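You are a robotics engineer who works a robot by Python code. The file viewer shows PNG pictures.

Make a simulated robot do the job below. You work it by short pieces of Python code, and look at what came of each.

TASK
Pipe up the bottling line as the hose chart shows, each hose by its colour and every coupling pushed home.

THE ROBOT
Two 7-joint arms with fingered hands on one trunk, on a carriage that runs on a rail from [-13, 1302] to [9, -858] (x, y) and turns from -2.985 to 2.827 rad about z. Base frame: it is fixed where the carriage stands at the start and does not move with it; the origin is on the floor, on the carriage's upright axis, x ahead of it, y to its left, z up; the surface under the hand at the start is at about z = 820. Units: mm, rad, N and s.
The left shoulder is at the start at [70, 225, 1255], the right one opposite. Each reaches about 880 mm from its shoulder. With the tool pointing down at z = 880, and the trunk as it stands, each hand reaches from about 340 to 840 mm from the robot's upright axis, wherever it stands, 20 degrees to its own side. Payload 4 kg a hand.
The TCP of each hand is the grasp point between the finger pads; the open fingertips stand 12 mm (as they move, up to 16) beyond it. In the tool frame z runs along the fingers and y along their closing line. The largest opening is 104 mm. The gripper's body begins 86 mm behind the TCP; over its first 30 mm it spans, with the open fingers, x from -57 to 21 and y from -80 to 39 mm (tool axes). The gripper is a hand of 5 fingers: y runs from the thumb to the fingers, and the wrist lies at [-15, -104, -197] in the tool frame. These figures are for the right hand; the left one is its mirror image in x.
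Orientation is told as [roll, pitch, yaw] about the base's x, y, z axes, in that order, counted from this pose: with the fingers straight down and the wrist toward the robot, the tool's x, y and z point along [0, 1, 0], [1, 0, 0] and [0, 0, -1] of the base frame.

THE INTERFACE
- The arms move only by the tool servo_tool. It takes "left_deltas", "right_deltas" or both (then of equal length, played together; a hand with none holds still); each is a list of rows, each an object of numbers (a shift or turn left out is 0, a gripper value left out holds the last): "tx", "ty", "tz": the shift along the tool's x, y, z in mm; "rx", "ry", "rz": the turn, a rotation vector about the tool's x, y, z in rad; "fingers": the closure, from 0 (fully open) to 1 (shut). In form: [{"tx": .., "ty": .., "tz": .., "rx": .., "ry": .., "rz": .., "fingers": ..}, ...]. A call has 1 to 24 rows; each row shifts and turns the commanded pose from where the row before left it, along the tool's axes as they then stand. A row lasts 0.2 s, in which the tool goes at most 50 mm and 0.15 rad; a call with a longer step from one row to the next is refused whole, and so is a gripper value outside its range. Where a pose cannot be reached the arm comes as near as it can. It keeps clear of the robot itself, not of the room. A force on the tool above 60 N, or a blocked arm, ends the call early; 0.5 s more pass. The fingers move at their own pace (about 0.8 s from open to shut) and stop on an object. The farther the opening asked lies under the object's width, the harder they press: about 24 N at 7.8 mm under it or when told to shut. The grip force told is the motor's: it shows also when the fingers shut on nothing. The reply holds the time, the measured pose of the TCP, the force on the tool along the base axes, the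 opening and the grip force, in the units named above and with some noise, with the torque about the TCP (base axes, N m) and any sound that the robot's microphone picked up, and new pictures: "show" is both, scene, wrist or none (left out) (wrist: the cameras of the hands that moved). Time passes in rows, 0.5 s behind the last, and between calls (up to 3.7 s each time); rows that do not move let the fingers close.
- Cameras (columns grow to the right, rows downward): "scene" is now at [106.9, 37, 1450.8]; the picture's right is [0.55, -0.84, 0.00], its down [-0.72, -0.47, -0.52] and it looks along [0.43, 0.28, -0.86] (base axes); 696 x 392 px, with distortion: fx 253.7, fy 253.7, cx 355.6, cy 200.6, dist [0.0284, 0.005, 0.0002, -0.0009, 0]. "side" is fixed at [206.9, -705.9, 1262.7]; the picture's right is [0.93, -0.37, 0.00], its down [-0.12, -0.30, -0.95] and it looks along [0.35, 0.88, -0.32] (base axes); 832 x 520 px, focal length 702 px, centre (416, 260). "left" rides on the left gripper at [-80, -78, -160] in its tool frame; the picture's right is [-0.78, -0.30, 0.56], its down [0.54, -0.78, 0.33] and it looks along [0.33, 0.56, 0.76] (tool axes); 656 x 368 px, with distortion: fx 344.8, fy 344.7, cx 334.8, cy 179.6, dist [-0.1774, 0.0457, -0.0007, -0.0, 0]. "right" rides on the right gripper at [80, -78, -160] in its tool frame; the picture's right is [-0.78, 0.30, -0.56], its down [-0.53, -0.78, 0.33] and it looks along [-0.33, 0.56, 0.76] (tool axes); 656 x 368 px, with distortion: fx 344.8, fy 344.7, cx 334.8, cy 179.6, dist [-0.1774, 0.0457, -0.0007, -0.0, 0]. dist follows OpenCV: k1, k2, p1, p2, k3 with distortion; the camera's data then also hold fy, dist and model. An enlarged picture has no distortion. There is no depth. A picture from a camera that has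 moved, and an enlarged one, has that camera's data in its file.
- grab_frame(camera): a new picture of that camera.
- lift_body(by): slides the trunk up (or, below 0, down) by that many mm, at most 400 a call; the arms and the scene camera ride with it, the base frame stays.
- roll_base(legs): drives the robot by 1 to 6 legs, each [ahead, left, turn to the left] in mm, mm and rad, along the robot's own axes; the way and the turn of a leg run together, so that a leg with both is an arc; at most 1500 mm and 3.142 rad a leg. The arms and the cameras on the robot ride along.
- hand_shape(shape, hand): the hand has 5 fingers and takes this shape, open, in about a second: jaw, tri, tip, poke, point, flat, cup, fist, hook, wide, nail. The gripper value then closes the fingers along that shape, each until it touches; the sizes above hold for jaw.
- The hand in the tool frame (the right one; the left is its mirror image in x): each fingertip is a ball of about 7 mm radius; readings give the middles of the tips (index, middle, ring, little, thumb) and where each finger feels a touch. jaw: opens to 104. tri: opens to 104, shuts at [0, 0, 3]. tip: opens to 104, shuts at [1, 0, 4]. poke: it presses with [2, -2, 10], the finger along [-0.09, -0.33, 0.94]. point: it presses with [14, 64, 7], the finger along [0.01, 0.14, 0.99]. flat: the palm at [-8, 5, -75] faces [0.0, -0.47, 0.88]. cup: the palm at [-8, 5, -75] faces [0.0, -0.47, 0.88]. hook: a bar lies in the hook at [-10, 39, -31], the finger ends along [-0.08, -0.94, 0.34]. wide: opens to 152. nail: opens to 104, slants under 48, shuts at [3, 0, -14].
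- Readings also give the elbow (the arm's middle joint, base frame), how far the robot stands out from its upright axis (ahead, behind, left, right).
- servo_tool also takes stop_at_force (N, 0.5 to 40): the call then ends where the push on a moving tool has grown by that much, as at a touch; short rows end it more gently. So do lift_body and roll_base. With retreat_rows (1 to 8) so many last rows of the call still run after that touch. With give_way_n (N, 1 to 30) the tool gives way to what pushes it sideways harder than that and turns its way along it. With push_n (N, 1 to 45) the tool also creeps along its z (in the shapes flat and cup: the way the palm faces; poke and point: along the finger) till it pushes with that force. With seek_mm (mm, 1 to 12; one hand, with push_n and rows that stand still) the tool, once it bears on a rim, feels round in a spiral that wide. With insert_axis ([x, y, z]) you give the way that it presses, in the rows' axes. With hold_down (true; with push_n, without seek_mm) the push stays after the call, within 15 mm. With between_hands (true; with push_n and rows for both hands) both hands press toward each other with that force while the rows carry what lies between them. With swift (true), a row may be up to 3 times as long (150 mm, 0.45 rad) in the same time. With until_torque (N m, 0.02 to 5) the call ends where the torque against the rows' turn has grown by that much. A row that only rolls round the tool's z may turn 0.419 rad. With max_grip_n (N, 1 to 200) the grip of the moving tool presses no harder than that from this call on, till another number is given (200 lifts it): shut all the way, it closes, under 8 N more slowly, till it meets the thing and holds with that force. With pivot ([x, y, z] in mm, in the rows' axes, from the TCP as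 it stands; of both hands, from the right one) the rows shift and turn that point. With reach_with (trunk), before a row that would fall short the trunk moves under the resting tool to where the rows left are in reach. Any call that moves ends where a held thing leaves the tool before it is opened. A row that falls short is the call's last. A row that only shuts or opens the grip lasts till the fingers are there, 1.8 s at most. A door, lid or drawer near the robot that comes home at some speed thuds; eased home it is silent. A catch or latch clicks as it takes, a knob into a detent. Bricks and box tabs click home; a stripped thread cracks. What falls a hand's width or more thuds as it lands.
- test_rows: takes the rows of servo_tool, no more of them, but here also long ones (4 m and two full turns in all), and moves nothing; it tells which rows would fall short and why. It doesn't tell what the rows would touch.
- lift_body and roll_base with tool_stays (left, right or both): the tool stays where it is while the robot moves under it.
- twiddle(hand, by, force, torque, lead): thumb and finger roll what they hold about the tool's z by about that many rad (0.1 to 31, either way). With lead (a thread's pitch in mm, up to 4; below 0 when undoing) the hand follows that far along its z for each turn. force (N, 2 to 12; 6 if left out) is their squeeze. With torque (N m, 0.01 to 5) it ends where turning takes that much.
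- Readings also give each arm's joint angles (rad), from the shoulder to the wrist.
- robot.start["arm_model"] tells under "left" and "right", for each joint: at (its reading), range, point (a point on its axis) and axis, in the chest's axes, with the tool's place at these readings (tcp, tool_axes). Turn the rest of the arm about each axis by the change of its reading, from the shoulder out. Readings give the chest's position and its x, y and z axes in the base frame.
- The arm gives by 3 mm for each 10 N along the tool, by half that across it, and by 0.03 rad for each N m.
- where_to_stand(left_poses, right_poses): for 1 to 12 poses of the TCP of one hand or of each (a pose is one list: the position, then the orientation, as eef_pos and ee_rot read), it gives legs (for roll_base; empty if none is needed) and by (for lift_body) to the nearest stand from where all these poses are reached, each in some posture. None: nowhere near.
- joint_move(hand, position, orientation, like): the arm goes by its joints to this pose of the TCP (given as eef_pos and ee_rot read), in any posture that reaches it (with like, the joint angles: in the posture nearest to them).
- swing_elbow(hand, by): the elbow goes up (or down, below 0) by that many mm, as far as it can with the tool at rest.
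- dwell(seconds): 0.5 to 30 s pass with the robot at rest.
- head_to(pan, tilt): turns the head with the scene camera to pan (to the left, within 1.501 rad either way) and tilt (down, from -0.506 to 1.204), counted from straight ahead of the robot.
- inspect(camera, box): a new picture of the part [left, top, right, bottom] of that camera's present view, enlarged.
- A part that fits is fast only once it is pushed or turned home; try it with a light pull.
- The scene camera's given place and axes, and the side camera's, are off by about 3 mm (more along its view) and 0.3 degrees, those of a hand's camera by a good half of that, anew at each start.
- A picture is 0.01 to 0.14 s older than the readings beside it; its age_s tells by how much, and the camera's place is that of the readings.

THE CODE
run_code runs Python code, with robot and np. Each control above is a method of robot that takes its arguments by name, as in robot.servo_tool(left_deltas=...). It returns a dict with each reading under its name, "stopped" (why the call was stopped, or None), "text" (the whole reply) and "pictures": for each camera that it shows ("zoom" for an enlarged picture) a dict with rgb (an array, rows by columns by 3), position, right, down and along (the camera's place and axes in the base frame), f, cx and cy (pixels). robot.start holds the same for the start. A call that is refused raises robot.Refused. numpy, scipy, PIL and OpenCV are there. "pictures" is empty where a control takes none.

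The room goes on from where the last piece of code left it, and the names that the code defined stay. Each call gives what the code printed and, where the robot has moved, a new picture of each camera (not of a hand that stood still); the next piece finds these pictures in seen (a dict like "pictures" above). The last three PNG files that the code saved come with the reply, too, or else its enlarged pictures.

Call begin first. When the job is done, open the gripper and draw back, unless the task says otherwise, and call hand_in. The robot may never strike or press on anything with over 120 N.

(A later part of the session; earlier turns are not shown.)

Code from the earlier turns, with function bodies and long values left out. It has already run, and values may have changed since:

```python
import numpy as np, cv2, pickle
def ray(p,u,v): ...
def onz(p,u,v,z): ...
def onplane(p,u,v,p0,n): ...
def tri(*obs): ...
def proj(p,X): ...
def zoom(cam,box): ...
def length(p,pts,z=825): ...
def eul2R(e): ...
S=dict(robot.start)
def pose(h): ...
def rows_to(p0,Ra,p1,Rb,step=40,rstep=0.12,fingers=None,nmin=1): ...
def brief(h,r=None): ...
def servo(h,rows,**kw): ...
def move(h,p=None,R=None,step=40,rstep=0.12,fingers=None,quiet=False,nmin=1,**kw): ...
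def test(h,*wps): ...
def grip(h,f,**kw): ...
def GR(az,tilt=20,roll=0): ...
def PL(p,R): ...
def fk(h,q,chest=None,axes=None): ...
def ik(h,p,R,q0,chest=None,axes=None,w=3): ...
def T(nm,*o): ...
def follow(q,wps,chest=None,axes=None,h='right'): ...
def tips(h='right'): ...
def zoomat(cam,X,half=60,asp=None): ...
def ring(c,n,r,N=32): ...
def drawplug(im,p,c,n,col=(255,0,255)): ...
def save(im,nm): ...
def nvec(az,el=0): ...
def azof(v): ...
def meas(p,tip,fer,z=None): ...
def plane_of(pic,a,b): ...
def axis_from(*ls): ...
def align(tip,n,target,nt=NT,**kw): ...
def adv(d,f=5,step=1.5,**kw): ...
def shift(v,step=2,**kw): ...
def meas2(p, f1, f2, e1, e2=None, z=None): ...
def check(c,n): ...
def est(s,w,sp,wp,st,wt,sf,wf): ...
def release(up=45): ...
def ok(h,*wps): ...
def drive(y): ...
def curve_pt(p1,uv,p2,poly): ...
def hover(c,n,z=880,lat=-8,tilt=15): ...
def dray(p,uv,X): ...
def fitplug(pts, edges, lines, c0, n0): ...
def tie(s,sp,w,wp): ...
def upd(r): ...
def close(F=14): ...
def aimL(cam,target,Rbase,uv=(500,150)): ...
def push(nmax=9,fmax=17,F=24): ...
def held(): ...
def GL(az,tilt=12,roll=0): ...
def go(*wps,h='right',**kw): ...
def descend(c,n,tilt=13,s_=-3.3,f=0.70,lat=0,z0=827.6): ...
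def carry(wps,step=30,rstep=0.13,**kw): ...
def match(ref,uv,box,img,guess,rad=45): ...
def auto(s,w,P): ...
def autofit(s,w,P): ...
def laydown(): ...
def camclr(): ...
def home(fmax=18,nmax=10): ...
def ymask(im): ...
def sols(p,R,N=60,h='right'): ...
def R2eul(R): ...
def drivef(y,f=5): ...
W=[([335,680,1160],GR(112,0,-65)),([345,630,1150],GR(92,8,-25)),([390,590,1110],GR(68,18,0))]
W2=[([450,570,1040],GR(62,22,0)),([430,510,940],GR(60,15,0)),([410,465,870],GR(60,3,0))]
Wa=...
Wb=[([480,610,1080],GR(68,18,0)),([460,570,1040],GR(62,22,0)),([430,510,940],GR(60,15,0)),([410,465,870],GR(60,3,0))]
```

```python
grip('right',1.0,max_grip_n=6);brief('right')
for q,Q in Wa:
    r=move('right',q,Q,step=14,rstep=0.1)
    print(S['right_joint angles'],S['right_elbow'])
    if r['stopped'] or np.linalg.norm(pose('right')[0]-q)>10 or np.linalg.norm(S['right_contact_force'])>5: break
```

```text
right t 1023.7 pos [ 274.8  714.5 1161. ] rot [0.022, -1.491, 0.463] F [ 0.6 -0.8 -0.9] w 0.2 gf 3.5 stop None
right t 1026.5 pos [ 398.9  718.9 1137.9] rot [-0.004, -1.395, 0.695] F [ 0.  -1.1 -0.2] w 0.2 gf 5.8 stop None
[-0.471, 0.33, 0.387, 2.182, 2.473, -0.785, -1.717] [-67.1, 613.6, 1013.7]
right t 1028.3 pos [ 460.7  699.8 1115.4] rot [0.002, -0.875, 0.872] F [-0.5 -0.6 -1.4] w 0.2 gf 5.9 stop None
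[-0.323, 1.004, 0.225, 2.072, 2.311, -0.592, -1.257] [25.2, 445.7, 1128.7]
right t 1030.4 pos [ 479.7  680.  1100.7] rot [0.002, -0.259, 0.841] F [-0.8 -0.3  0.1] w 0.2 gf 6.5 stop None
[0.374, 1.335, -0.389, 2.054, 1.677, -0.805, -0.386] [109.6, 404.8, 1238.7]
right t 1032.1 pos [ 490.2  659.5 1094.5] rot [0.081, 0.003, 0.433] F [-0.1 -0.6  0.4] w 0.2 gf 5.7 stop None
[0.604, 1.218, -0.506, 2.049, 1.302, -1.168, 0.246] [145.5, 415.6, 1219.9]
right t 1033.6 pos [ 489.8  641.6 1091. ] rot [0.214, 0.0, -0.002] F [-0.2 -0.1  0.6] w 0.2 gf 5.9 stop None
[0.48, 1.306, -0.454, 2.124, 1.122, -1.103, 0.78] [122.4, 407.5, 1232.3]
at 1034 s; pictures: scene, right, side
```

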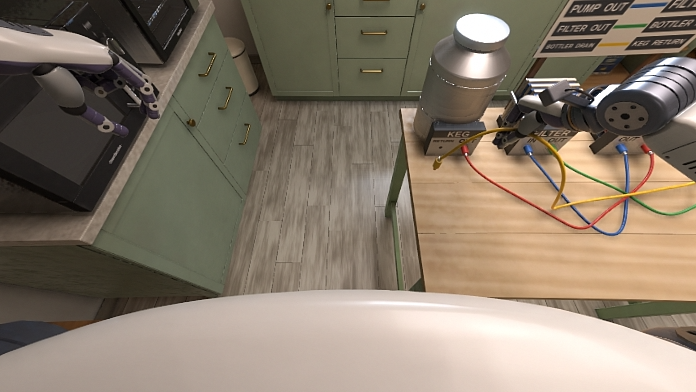

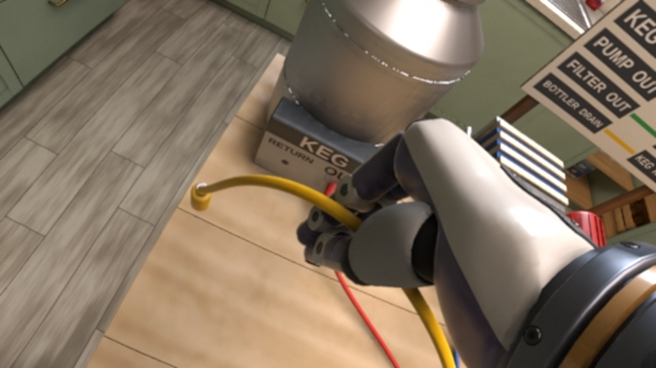

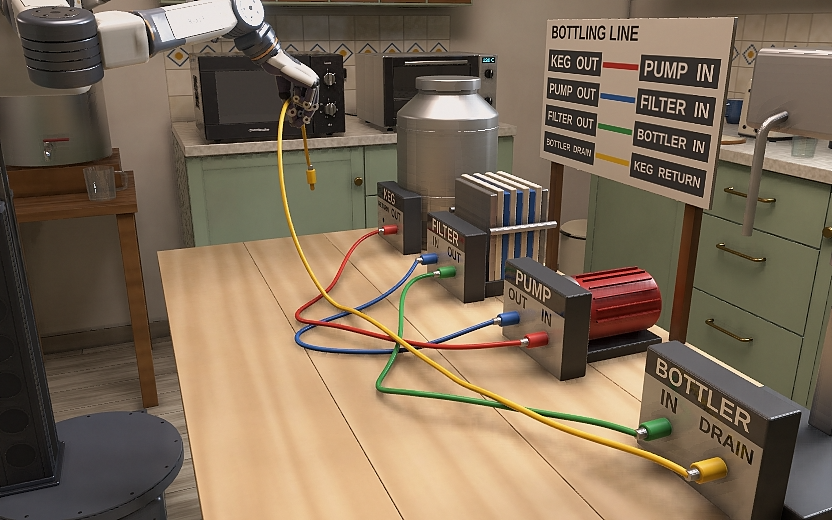

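```python
Wb=[([440,600,1080],GR(62,16,0)),([420,590,1040],GR(42,20,0)),([380,575,960],GR(32,14,0)),([345,560,900],GR(28,6,0)),([335,555,850],GR(28,3,0))]
test('right',*Wb)
q=follow(np.array(S['right_joint angles']),Wb)
Wc=[([440,590,1080],GR(65,16,0)),([420,570,1040],GR(52,20,0)),([385,540,960],GR(45,14,0)),([355,515,900],GR(42,6,0)),([345,510,850],GR(42,3,0))]
test('right',*Wc)
```

```text
6 every row is in reach
right fingertips at the last pose, as now bent (base frame): [[344.0, 558.0, 846.0], [328.0, 548.0, 844.0], [308.0, 545.0, 914.0], [296.0, 540.0, 918.0], [332.0, 559.0, 846.0]]
[ 440.  600. 1080.] q [ 0.29  1.67 -0.52  2.34  0.84 -0.97  1.59] err 0.0 elbow [  72.  393. 1338.] wrist [ 316.  588. 1265.]
[ 420.  590. 1040.] q [ 0.24  1.6  -0.63  2.41  0.53 -1.17  2.09] err 0.0 elbow [  78.  392. 1315.] wrist [ 290.  613. 1220.]
[380. 575. 960.] q [ 0.12  1.45 -0.75  2.37  0.32 -1.37  2.23] err 0.0 elbow [  83.  396. 1259.] wrist [ 272.  631. 1148.]
[345. 560. 900.] q [ 0.07  1.34 -0.82  2.28  0.25 -1.47  2.22] err 0.0 elbow [  82.  404. 1221.] wrist [ 265.  636. 1095.]
[335. 555. 850.] q [ 0.05  1.25 -0.88  2.16  0.17 -1.44  2.19] err 0.0 elbow [  80.  415. 1189.] wrist [ 264.  635. 1046.]
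6 every row is in reach
right fingertips at the last pose, as now bent (base frame): [[353.0, 515.0, 846.0], [340.0, 502.0, 844.0], [321.0, 493.0, 914.0], [311.0, 486.0, 918.0], [342.0, 513.0, 846.0]]
at 1036 s; pictures: scene, side
```

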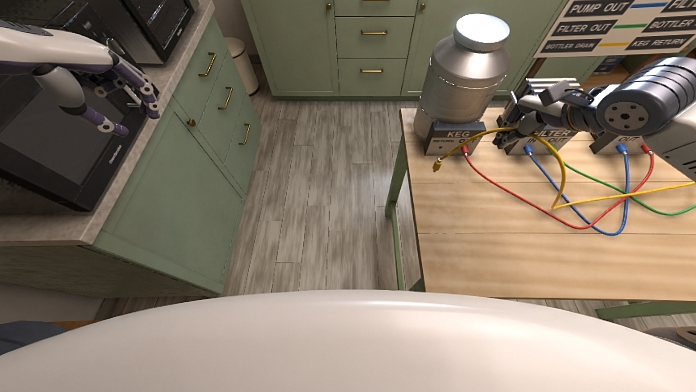

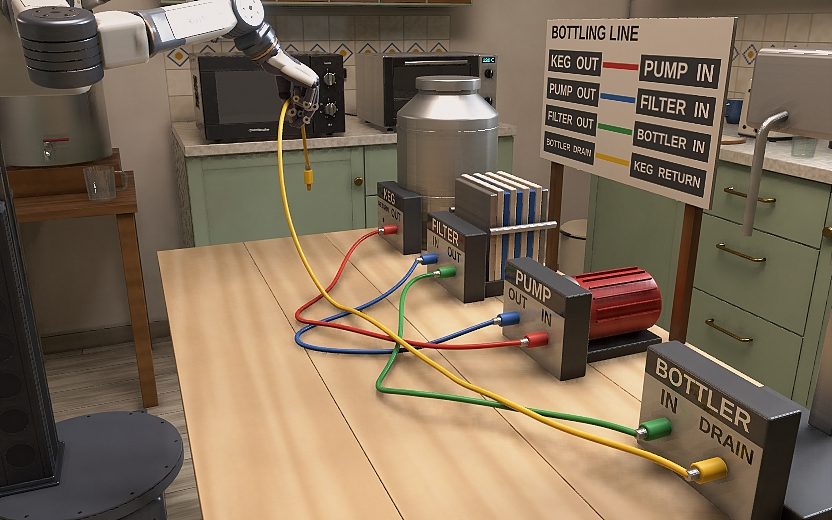

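```python
for q,Q in Wb[:2]:
    r=move('right',q,Q,step=10,rstep=0.08)
    if r['stopped'] or np.linalg.norm(pose('right')[0]-q)>10: break
print(S['right_joint angles'],S['right_elbow'])
```

```text
right t 1037.7 pos [ 439.   599.6 1079.3] rot [0.279, 0.001, -0.486] F [ 0.  -0.2 -0.3] w 0.2 gf 6.0 stop None
right t 1039.1 pos [ 421.6  589.7 1041. ] rot [0.351, 0.0, -0.84] F [0.  0.  0.9] w 0.2 gf 6.0 stop None
[0.209, 1.6, -0.602, 2.409, 0.534, -1.171, 2.093] [80.1, 392.3, 1315.3]
at 1039 s; pictures: scene, right, side
```

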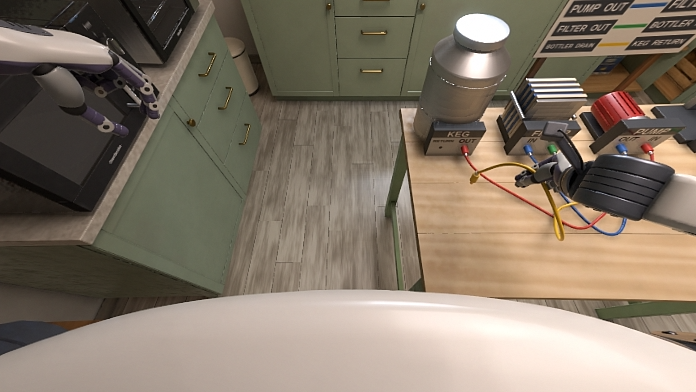

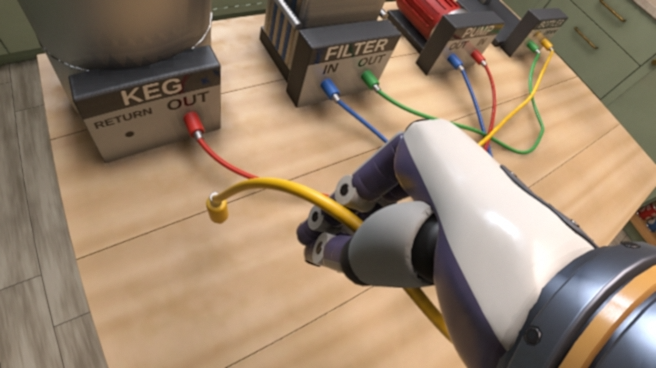

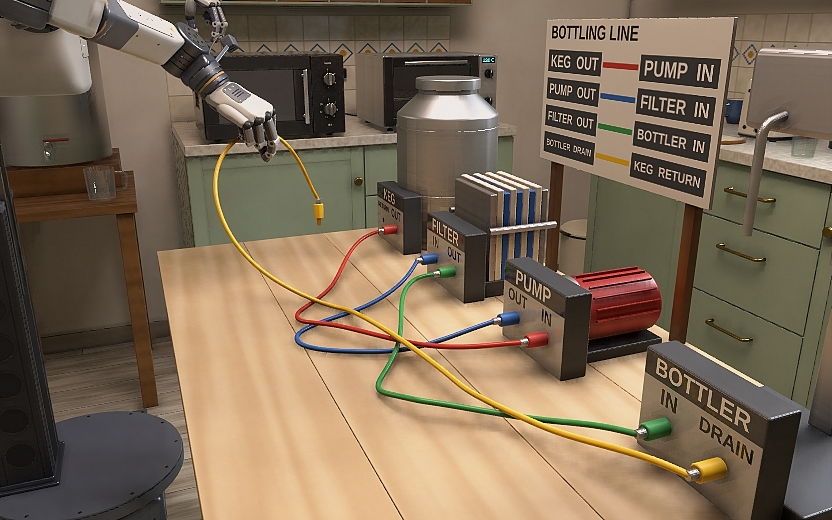

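```python
Wd=[([425,590,1005],GR(38,20,0)),([380,566,962],GR(34,16,0)),([335,545,905],GR(32,8,0)),([315,535,852],GR(32,3,0))]
ok('right',*Wd)
for q,Q in Wd:
    r=move('right',q,Q,step=8,rstep=0.08)
    if r['stopped'] or np.linalg.norm(pose('right')[0]-q)>10: break
print(S['right_joint angles'],S['right_elbow'])
```

```text
right t 1043.5 pos [ 424.2  590.3 1002.7] rot [0.347, -0.001, -0.904] F [ 0.5  0.4 -0.3] w 0.2 gf 5.6 stop None
right t 1045.8 pos [379.7 565.8 961.9] rot [0.276, 0.001, -0.981] F [0.4 0.1 0.5] w 0.2 gf 6.6 stop None
right t 1048.4 pos [334.5 543.8 906.6] rot [0.143, 0.0, -1.011] F [-0.2 -0.4  0.1] w 0.2 gf 6.1 stop None
right t 1050.4 pos [316.3 537.6 851.4] rot [0.055, -0.003, -1.008] F [-0.5  0.4 -0.1] w 0.2 gf 6.0 stop None
[-0.063, 1.354, -0.853, 2.183, 0.124, -1.318, 2.222] [70.5, 404.7, 1224.9]
at 1051 s; pictures: scene, right, side
```

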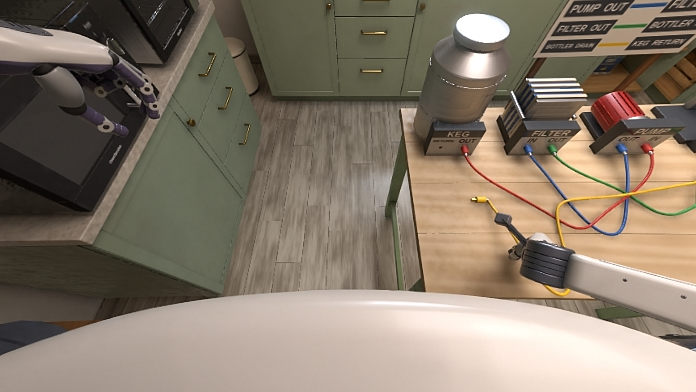

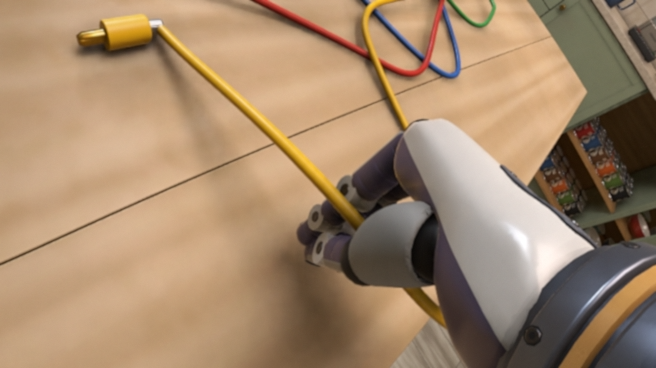

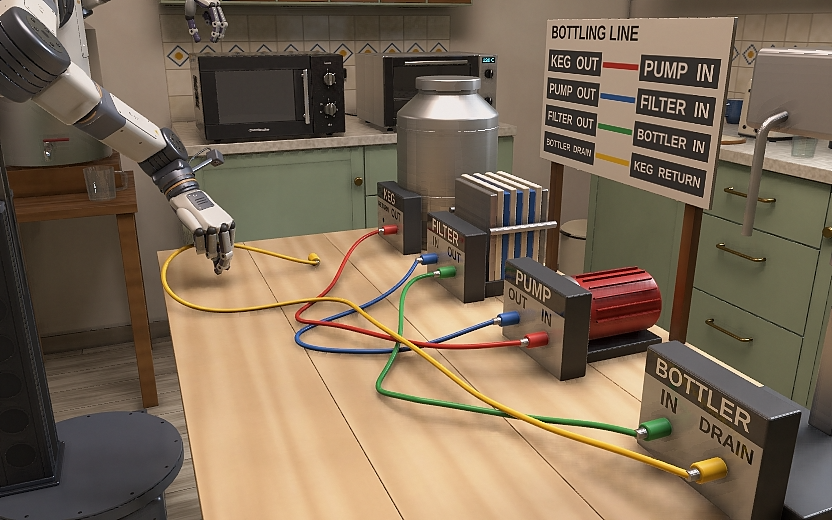

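```python
r=upd(robot.lift_body(by=125,tool_stays='right'));brief('right');print(S['chest position'],S['right_joint angles'],S['right_elbow'],S['left_eef_pos'])
We=[([330,600,980],GR(55,10,0)),([335,735,975],GR(85,5,0)),([450,750,950],GR(88,5,0)),([570,745,950],GR(80,5,0)),([540,700,1100],GR(70,15,0)),([470,600,1050],GR(50,20,0))]
for q,Q in We: print(np.linalg.norm(np.array(q)-[644,-281,864]).round(),end=' ')
test('right',*We)
q=follow(np.array(S['right_joint angles']),We)
```

```text
right t 1053.0 pos [316.1 537.8 851.4] rot [0.055, -0.002, -1.007] F [-0.7 -0.6 -0.3] w 0.2 gf 6.0 stop None
[-10.3, 955.8, 1437.5] [-0.047, 1.066, -0.953, 1.789, -0.072, -1.155, 2.225] [65.0, 443.9, 1255.7] [398.2, 1285.4, 1354.0]
942.0 1068.0 1053.0 1032.0 1014.0 917.0 9 every row is in reach
right fingertips at the last pose, as now bent (base frame): [[478.0, 606.0, 1050.0], [467.0, 592.0, 1042.0], [438.0, 566.0, 1103.0], [429.0, 557.0, 1103.0], [467.0, 602.0, 1046.0]]
[330. 600. 980.] q [-0.05  1.37 -0.94  2.23 -0.09 -1.05  2.11] err 0.0 elbow [  69.  401. 1354.] wrist [ 216.  620. 1172.]
[335. 735. 975.] q [ 0.14  1.09 -1.08  2.27 -0.08 -1.1   1.51] err 0.0 elbow [  94.  438. 1267.] wrist [ 228.  712. 1170.]
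[450. 750. 950.] q [ 0.39  0.89 -1.08  1.93  0.17 -0.98  1.27] err 0.0 elbow [ 155.  477. 1231.] wrist [ 345.  722. 1145.]
[570. 745. 950.] q [ 0.59  0.68 -1.05  1.56  0.31 -0.98  1.17] err 0.0 elbow [ 223.  530. 1216.] wrist [ 462.  732. 1145.]
[ 540.  700. 1100.] q [ 0.6   0.99 -0.85  1.99  0.54 -1.17  1.34] err 0.0 elbow [ 185.  456. 1280.] wrist [ 420.  674. 1287.]
[ 470.  600. 1050.] q [ 0.23  1.27 -0.77  2.08  0.3  -1.    1.88] err 0.0 elbow [ 102.  411. 1329.] wrist [ 338.  605. 1230.]
at 1053 s; pictures: scene, left, side
```

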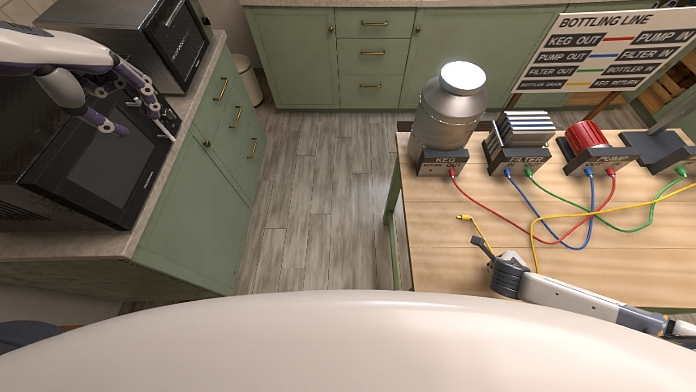

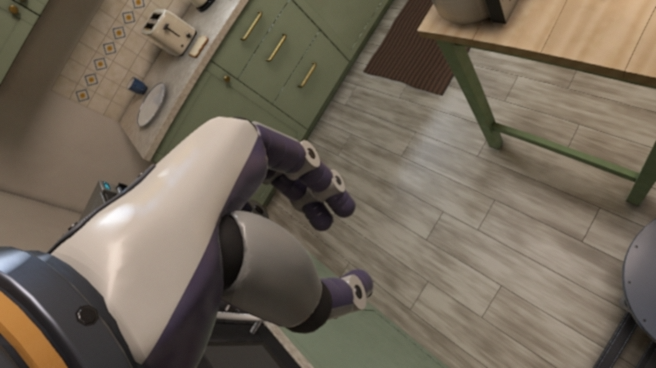

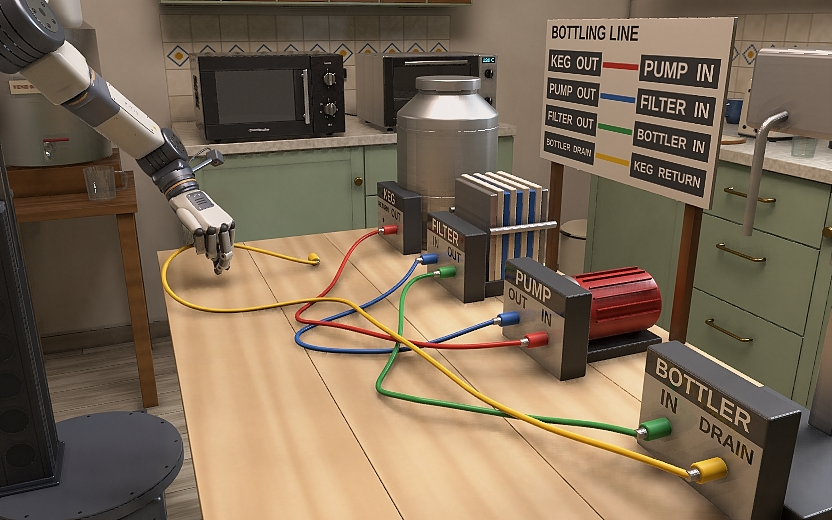

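```python
We=[([345,570,980],GR(48,10,0)),([340,620,1075],GR(70,10,0)),([320,722,1075],GR(88,5,0))]
ok('right',*We)
for i,(q,Q) in enumerate(We):
    r=move('right',q,Q,step=10,rstep=0.08,**({'stop_at_force':4} if i==2 else {}))
    if r['stopped'] or np.linalg.norm(pose('right')[0]-q)>10: break
print(S['right_joint angles'],S['right_elbow'])
```

```text
Traceback (most recent call last):
  File "code194", line 2, in <module>
    ok('right',*We)
    ~~^^^^^^^^^^^^^
  File "code36", line 7, in ok
    if 'every row is in reach' not in t: raise RuntimeError(t)
                                         ^^^^^^^^^^^^^^^^^^^^^
RuntimeError: right hand would fall short: row 3 (row 3: joint 4 at its end (1 is at the shoulder); short by 44.0 mm and 0.14 rad; the last pose is in reach with the trunk moved by -350.0 mm; with reach_with the robot looks for a place from which the rows are in reach)
right fingertips at the last pose, as now bent (base frame): [[322.0, 731.0, 1072.0], [321.0, 712.0, 1069.0], [316.0, 690.0, 1138.0], [314.0, 678.0, 1142.0], [316.0, 721.0, 1071.0]]
at 1053 s; pictures: scene, side
```

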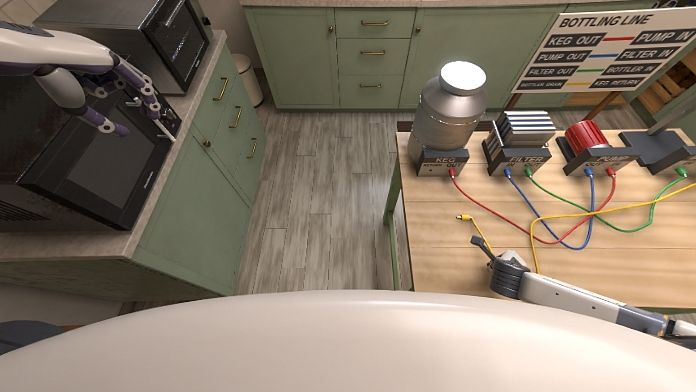

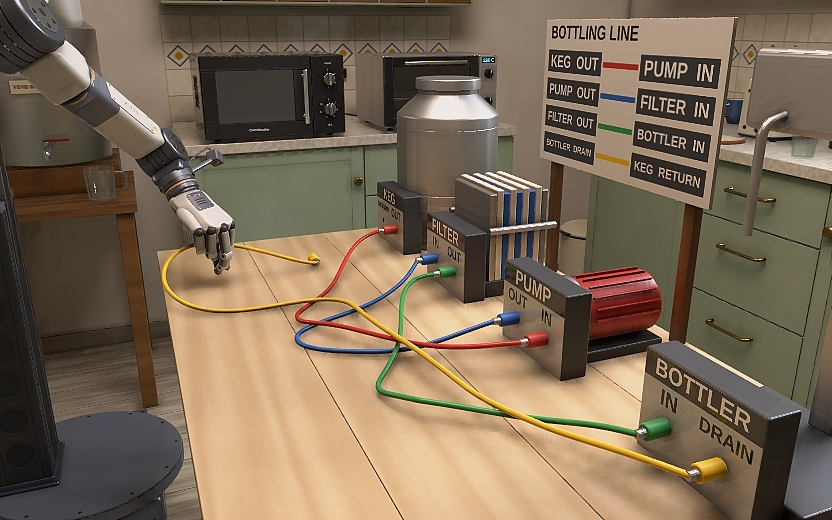

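```python
for last in (([325,725,1065],GR(90,5,18)),([345,730,1065],GR(90,5,18)),([370,738,1065],GR(90,5,10))):
    We=[([345,570,980],GR(48,10,0)),([350,620,1065],GR(70,10,8)),last]
    try: ok('right',*We);break
    except RuntimeError as ex: print(str(ex)[:150]);We=None
print(We[-1][0])
for i,(q,Q) in enumerate(We):
    r=move('right',q,Q,step=10,rstep=0.08,**({'stop_at_force':4} if i==2 else {}))
    if r['stopped'] or np.linalg.norm(pose('right')[0]-q)>10: break
print(S['right_joint angles'],S['right_elbow'])
```

```text
[325, 725, 1065]
right t 1056.2 pos [344.6 567.9 980.5] rot [0.173, -0.001, -0.742] F [-0.3  0.   0.3] w 0.2 gf 6.2 stop None
right t 1058.7 pos [ 350.9  620.3 1064.8] rot [0.179, 0.138, -0.344] F [-0.2 -0.1  0. ] w 0.2 gf 6.1 stop None
right t 1063.5 pos [ 325.4  724.4 1064.6] rot [0.089, 0.317, 0.0] F [ 1.5 -0.1 -0.7] w 0.2 gf 6.3 stop None
[0.281, 1.183, -0.803, 2.403, 0.698, -1.316, 1.131] [114.6, 420.7, 1304.9]
at 1064 s; pictures: scene, right, side
```

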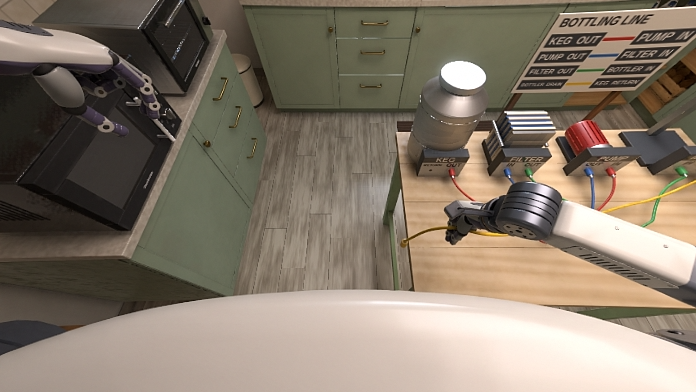

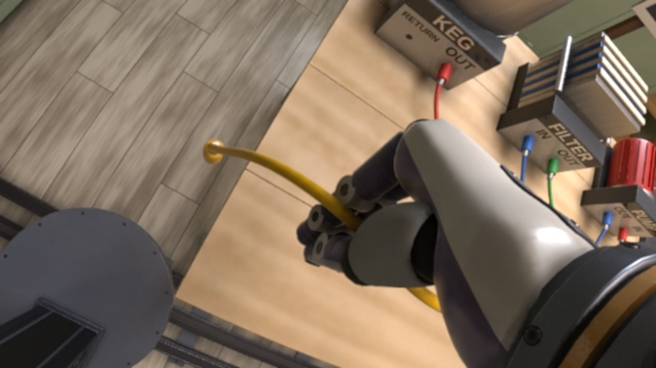

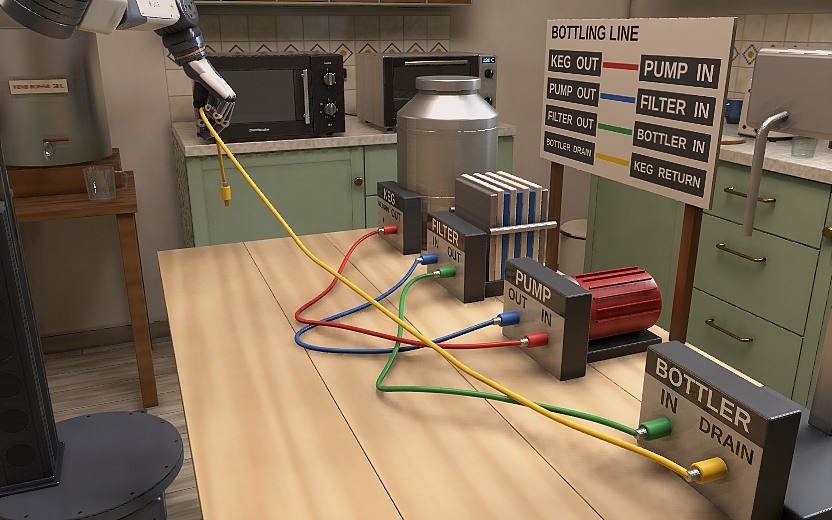

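```python
Wf=[([325,665,1045],GR(75,10,25)),([440,680,1045],GR(65,12,25)),([545,690,1045],GR(62,14,20))]
ok('right',*Wf)
pics=[]
for i,(q,Q) in enumerate(Wf):
    r=move('right',q,Q,step=10,rstep=0.08)
    pics.append(zoom('side',[150,150,550,400])['rgb'][::2,::2])
    if r['stopped'] or np.linalg.norm(pose('right')[0]-q)>10: break
save(np.hstack(pics),'a.png')
print(S['right_joint angles'],S['right_elbow'])
```

```text
right t 1068.0 pos [ 323.6  665.6 1045.8] rot [0.172, 0.435, -0.262] F [-0.5 -0.3  0.6] w 0.2 gf 6.2 stop None
right t 1071.2 pos [ 439.7  681.2 1045.2] rot [0.202, 0.434, -0.435] F [-0.5 -0.9 -0.4] w 0.2 gf 6.0 stop None
right t 1074.1 pos [ 545.7  687.9 1045. ] rot [0.254, 0.355, -0.487] F [1.  0.6 0. ] w 0.2 gf 6.0 stop None
[0.599, 0.836, -0.75, 1.681, 0.82, -1.3, 1.199] [208.6, 492.1, 1249.3]
at 1074 s; pictures: scene, right, side, a.png
```

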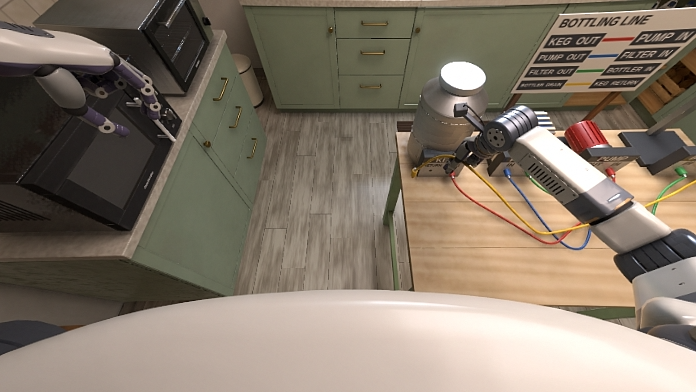

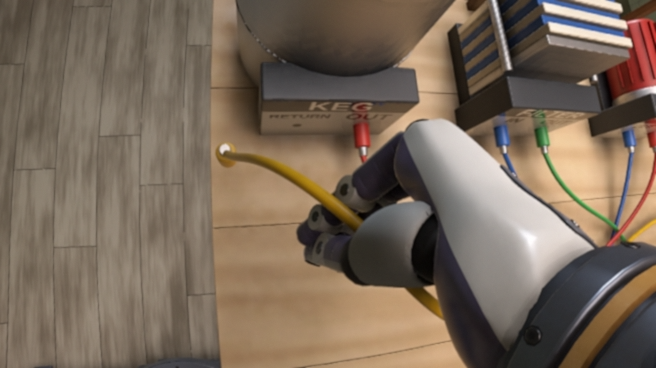

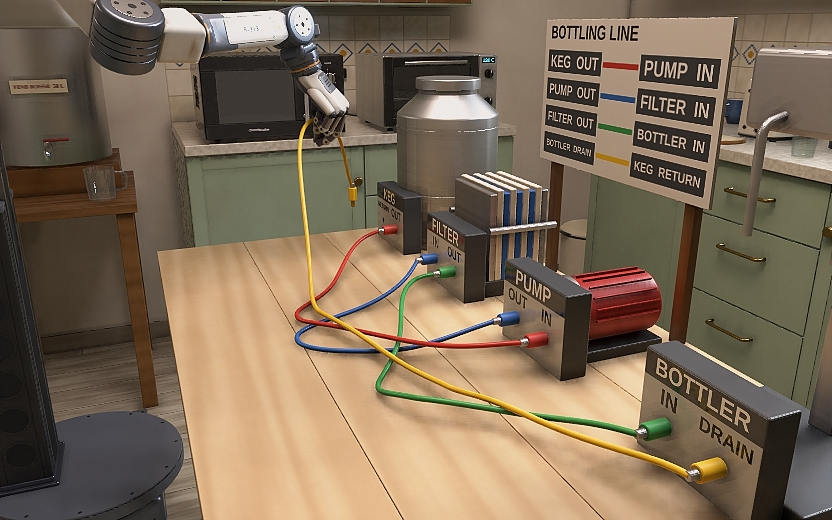

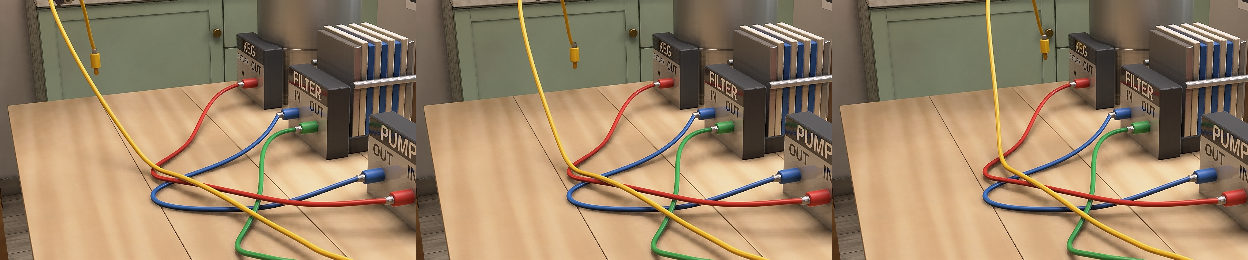

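```python
Wg=[([520,590,1045],GR(58,18,12)),([500,575,1005],GR(54,20,5))]
ok('right',*Wg)
pics=[]
for i,(q,Q) in enumerate(Wg):
    r=move('right',q,Q,step=8,rstep=0.08)
    pics.append(zoom('side',[150,150,550,400])['rgb'][::2,::2])
    if r['stopped'] or np.linalg.norm(pose('right')[0]-q)>10: break
save(np.hstack(pics),'a.png')
print(S['right_joint angles'],S['right_elbow'])
```

```text
right t 1080.0 pos [ 520.   591.1 1045.3] rot [0.309, 0.201, -0.566] F [0.  0.7 0.2] w 0.2 gf 6.2 stop None
right t 1082.3 pos [ 500.2  574.1 1005.1] rot [0.349, 0.089, -0.622] F [0.2 0.4 0.5] w 0.2 gf 6.3 stop None
[0.176, 1.141, -0.62, 1.82, 0.529, -0.833, 1.508] [107.4, 427.3, 1287.9]
at 1083 s; pictures: scene, right, side, a.png
```

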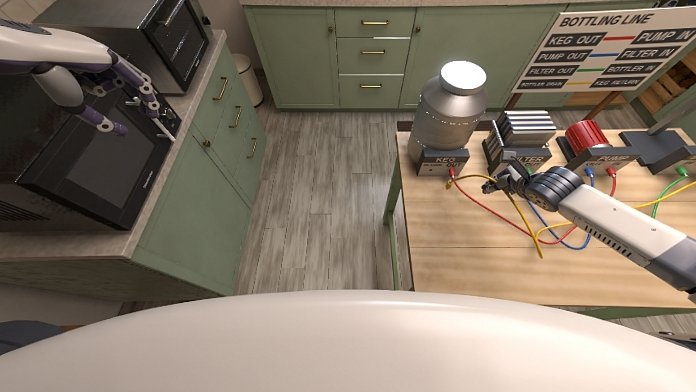

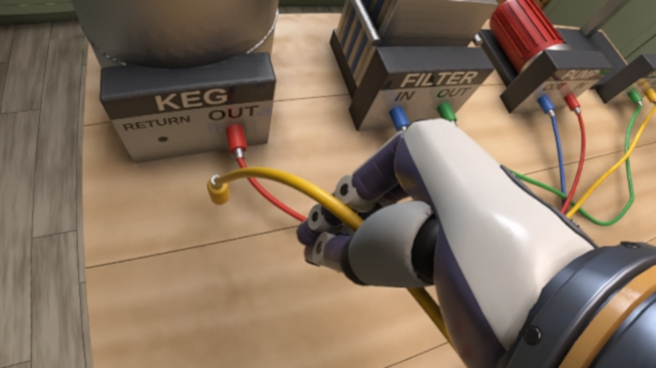

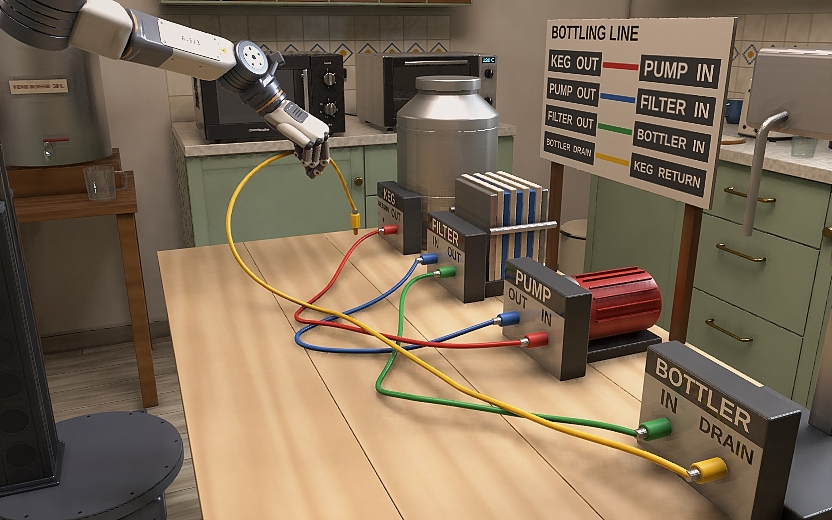

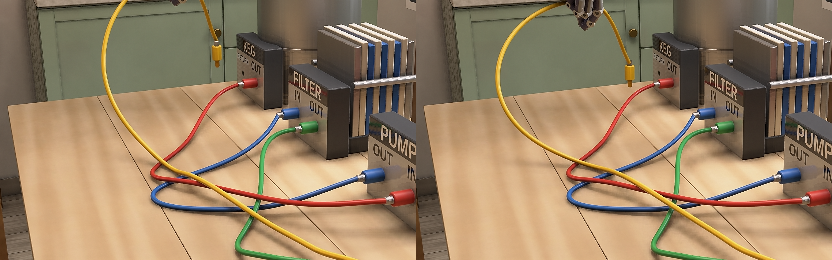

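```python
Wh=[([480,560,1100],GR(70,10,0)),([330,430,1130],GR(105,5,0)),([150,370,1150],GR(125,0,-10)),([-20,360,1170],GR(135,0,-20))]
test('right',*Wh)
q=follow(np.array(S['right_joint angles']),Wh)
```

```text
7 every row is in reach
right fingertips at the last pose, as now bent (base frame): [[-26.0, 370.0, 1167.0], [-13.0, 357.0, 1166.0], [-22.0, 325.0, 1231.0], [-15.0, 315.0, 1234.0], [-23.0, 359.0, 1165.0]]
[ 480.  560. 1100.] q [ 0.25  1.4  -0.61  2.03  0.71 -0.86  1.24] err 0.0 elbow [  94.  400. 1375.] wrist [ 365.  550. 1292.]
[ 330.  430. 1130.] q [-0.14  2.15 -0.96  1.9   0.76  0.42  0.97] err 0.0 elbow [  98.  440. 1606.] wrist [ 237.  372. 1325.]
[ 150.  370. 1150.] q [ 0.16  2.15 -1.67  1.69  0.63  1.1   0.45] err 0.0 elbow [  34.  438. 1604.] wrist [  46.  279. 1326.]
[ -20.  360. 1170.] q [ 0.38  1.99 -2.31  1.31  0.58  1.71  0.09] err 0.0 elbow [   3.  417. 1548.] wrist [-126.  232. 1320.]
at 1085 s; pictures: scene, side
```

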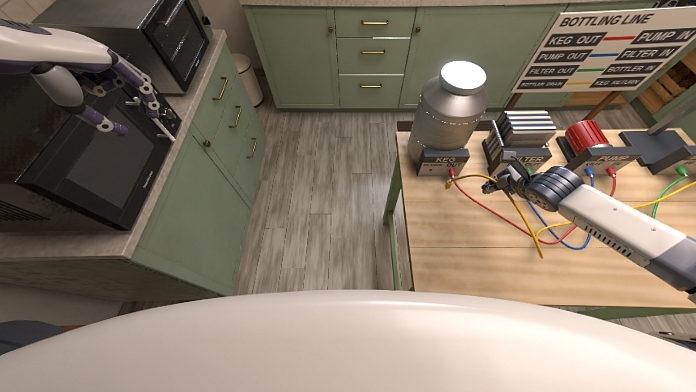

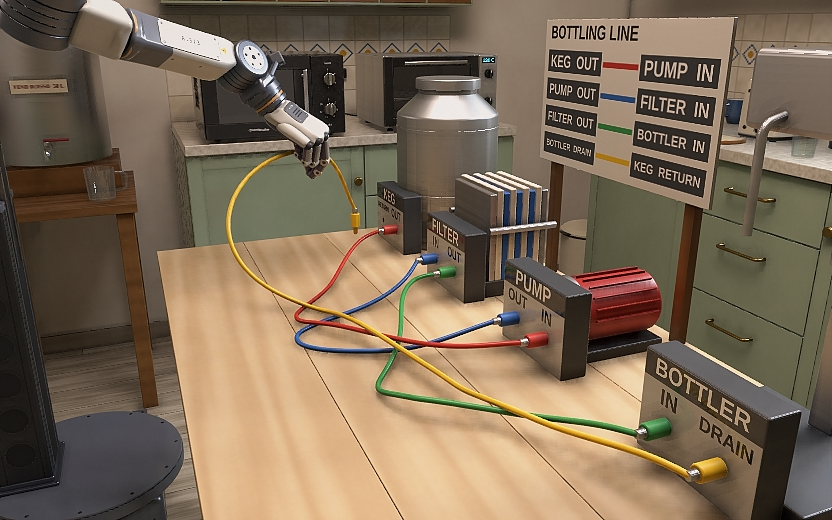

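```python
Wh=[([470,570,1130],GR(72,10,0)),([300,470,1180],GR(108,3,-10)),([140,410,1180],GR(126,0,-28)),([-20,365,1170],GR(136,0,-38))]
ok('right',*Wh)
pics=[]
for i,(q,Q) in enumerate(Wh):
    r=move('right',q,Q,step=12,rstep=0.08)
    print(S['right_joint angles'],S['right_elbow'])
    pics.append(robot.grab_frame(camera='side')['pictures']['side']['rgb'][::2,::2])
    if r['stopped'] or np.linalg.norm(pose('right')[0]-q)>10 or np.linalg.norm(S['right_contact_force'])>3: break
while len(pics)<4: pics.append(pics[-1]*0)
save(np.vstack([np.hstack(pics[:2]),np.hstack(pics[2:])]),'a.png')
```

```text
right t 1087.2 pos [ 469.1  570.2 1129.8] rot [0.179, -0.002, -0.319] F [-0.6  0.6 -0.4] w 0.2 gf 6.0 stop None
[0.239, 1.478, -0.565, 2.107, 0.78, -0.873, 1.239] [87.3, 396.5, 1397.6]
right t 1091.2 pos [ 300.5  469.7 1181.7] rot [0.056, -0.169, 0.311] F [-0.2 -0.6 -0.2] w 0.2 gf 6.2 stop None
[0.506, 2.208, -1.353, 2.119, 0.377, 0.354, 1.131] [-22.2, 446.8, 1601.4]
right t 1094.8 pos [ 141.7  408.1 1177.6] rot [0.0, -0.493, 0.628] F [-0.2 -0.3 -0.6] w 0.2 gf 6.2 stop None
[0.904, 2.262, -2.004, 1.693, 0.26, 1.223, 0.682] [-103.4, 456.7, 1555.9]
right t 1098.3 pos [ -20.7  364.3 1173. ] rot [-0.004, -0.66, 0.81] F [ 0.5  0.  -0.4] w 0.2 gf 6.2 stop None
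[1.286, 2.199, -2.459, 1.054, 0.096, 1.929, 0.525] [-125.9, 449.2, 1475.7]
at 1098 s; pictures: scene, right, side, a.png
```

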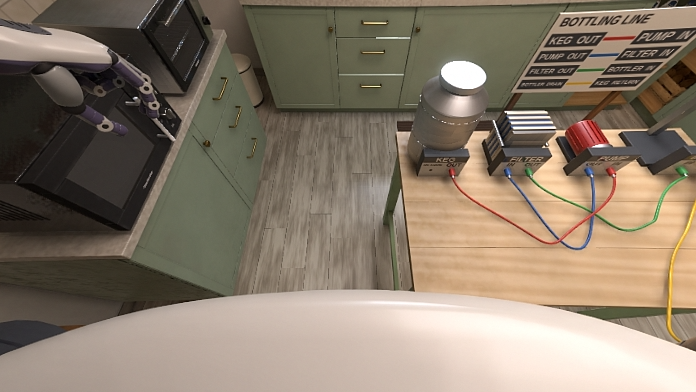

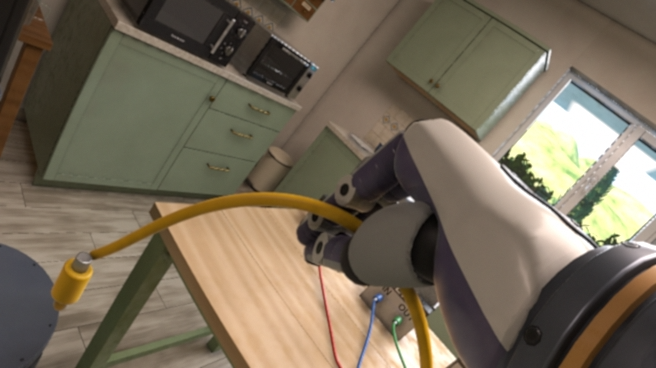

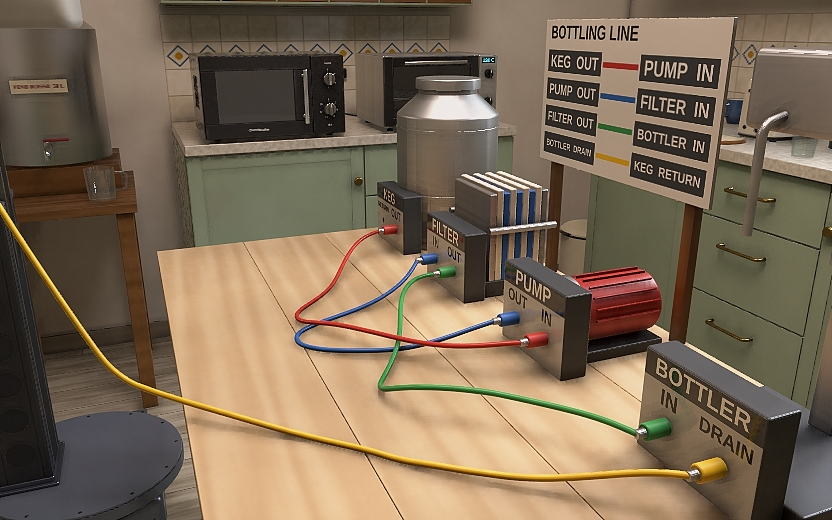

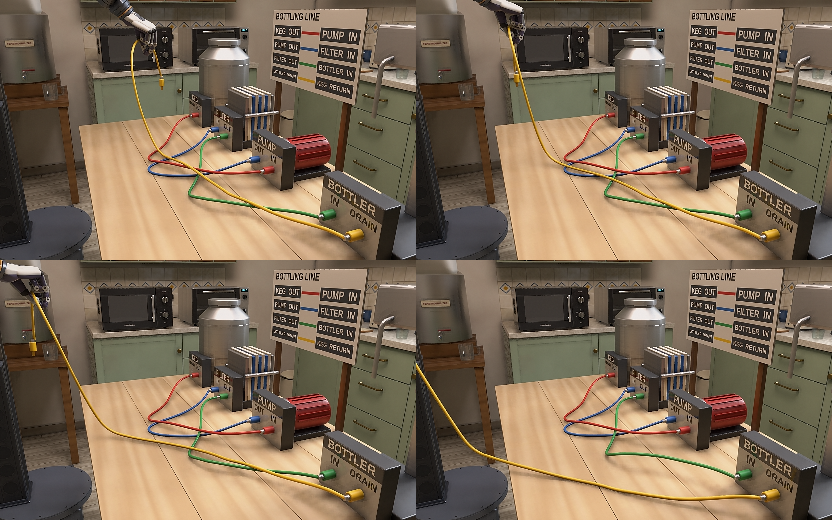

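```python
Wi=[([110,350,1090],GR(122,0,-20)),([270,390,1070],GR(90,5,0)),([400,490,1060],GR(65,14,5)),([480,570,1045],GR(56,18,3))]
Wj=[([480,570,1005],GR(55,20,0)),([450,530,962],GR(55,16,0)),([420,495,905],GR(55,8,0)),([408,480,852],GR(55,3,0))]
ok('right',*Wi,*Wj)
pics=[]
for i,(q,Q) in enumerate(Wi):
    r=move('right',q,Q,step=12,rstep=0.08)
    print(S['right_joint angles'],S['right_elbow'])
    pics.append(robot.grab_frame(camera='side')['pictures']['side']['rgb'][::2,::2])
    if r['stopped'] or np.linalg.norm(pose('right')[0]-q)>10 or np.linalg.norm(S['right_contact_force'])>3: break
while len(pics)<4: pics.append(pics[-1]*0)
save(np.vstack([np.hstack(pics[:2]),np.hstack(pics[2:])]),'a.png')
```

```text
right t 1104.0 pos [ 110.1  349.5 1088.8] rot [0.0, -0.346, 0.556] F [ 0.   0.2 -1.3] w 0.2 gf 5.6 stop None
[1.19, 2.152, -2.253, 1.426, 0.126, 1.162, 0.733] [-103.3, 437.9, 1484.6]
right t 1107.6 pos [ 269.5  391.1 1070.7] rot [0.092, 0.004, 0.006] F [-0.1  0.2 -0.2] w 0.2 gf 5.7 stop None
[0.641, 1.99, -1.62, 1.878, 0.243, 0.194, 1.361] [-11.5, 414.7, 1527.4]
right t 1111.1 pos [ 399.8  489.  1058.9] rot [0.239, 0.081, -0.436] F [ 0.1  0.4 -0.1] w 0.2 gf 6.1 stop None
[0.253, 1.719, -0.969, 2.002, 0.644, -0.424, 1.553] [61.6, 393.3, 1465.3]
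right t 1113.7 pos [ 482.   570.8 1046.8] rot [0.316, 0.057, -0.598] F [0.1 0.1 0.4] w 0.2 gf 5.7 stop None
[0.367, 1.337, -0.873, 1.965, 0.525, -0.827, 1.667] [107.3, 405.8, 1354.1]
at 1114 s; pictures: scene, right, side, a.png
```

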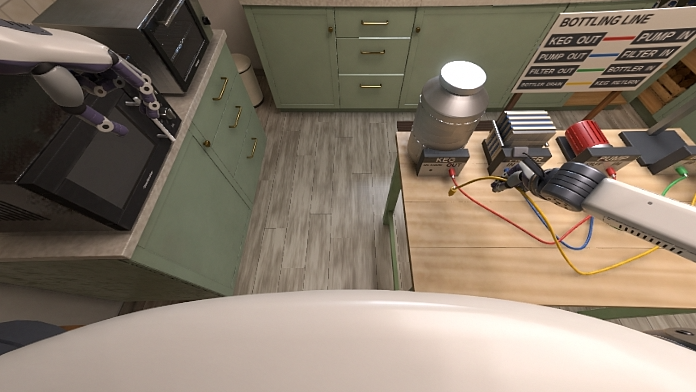

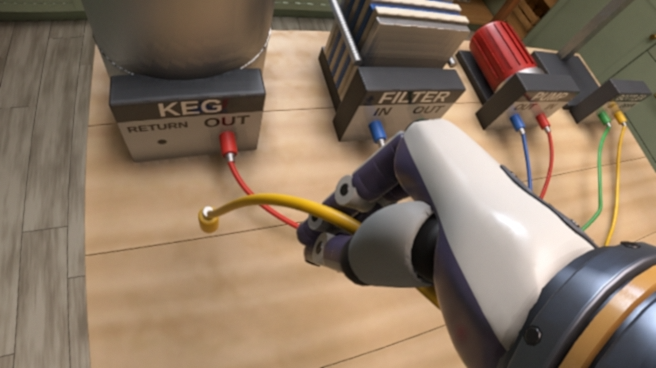

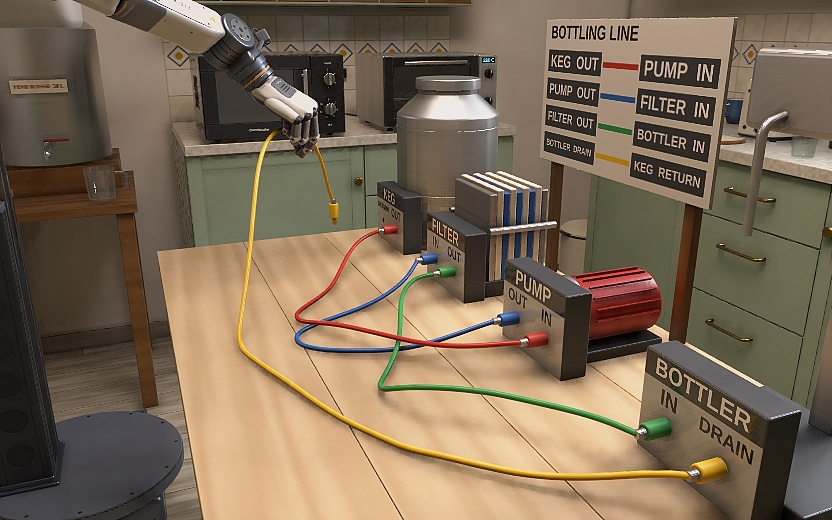

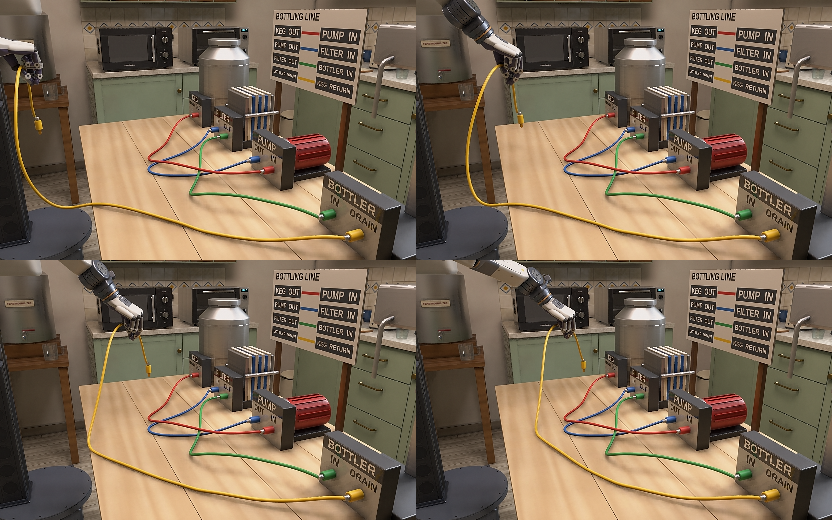

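```python
Wj=[([495,585,1005],GR(52,20,0)),([458,545,962],GR(52,16,0)),([422,510,905],GR(52,8,0)),([405,492,848],GR(54,3,0))]
ok('right',*Wj)
for i,(q,Q) in enumerate(Wj):
    r=move('right',q,Q,step=8,rstep=0.08)
    if r['stopped'] or np.linalg.norm(pose('right')[0]-q)>10 or np.linalg.norm(S['right_contact_force'])>3: break
```

```text
right t 1117.0 pos [ 493.6  584.2 1005. ] rot [0.351, 0.002, -0.663] F [0.1 0.1 0.4] w 0.2 gf 6.0 stop None
right t 1119.3 pos [459.9 546.4 960.3] rot [0.279, -0.004, -0.658] F [0.3 0.5 0.6] w 0.2 gf 5.6 stop None
right t 1121.8 pos [420.9 509.3 905.9] rot [0.138, 0.005, -0.665] F [-0.3  0.4  0.6] w 0.2 gf 6.3 stop None
right t 1124.0 pos [405.4 492.9 848.6] rot [0.054, 0.001, -0.628] F [-1.1  0.3 -0.5] w 0.2 gf 5.8 stop None
at 1124 s; pictures: scene, right, side
```

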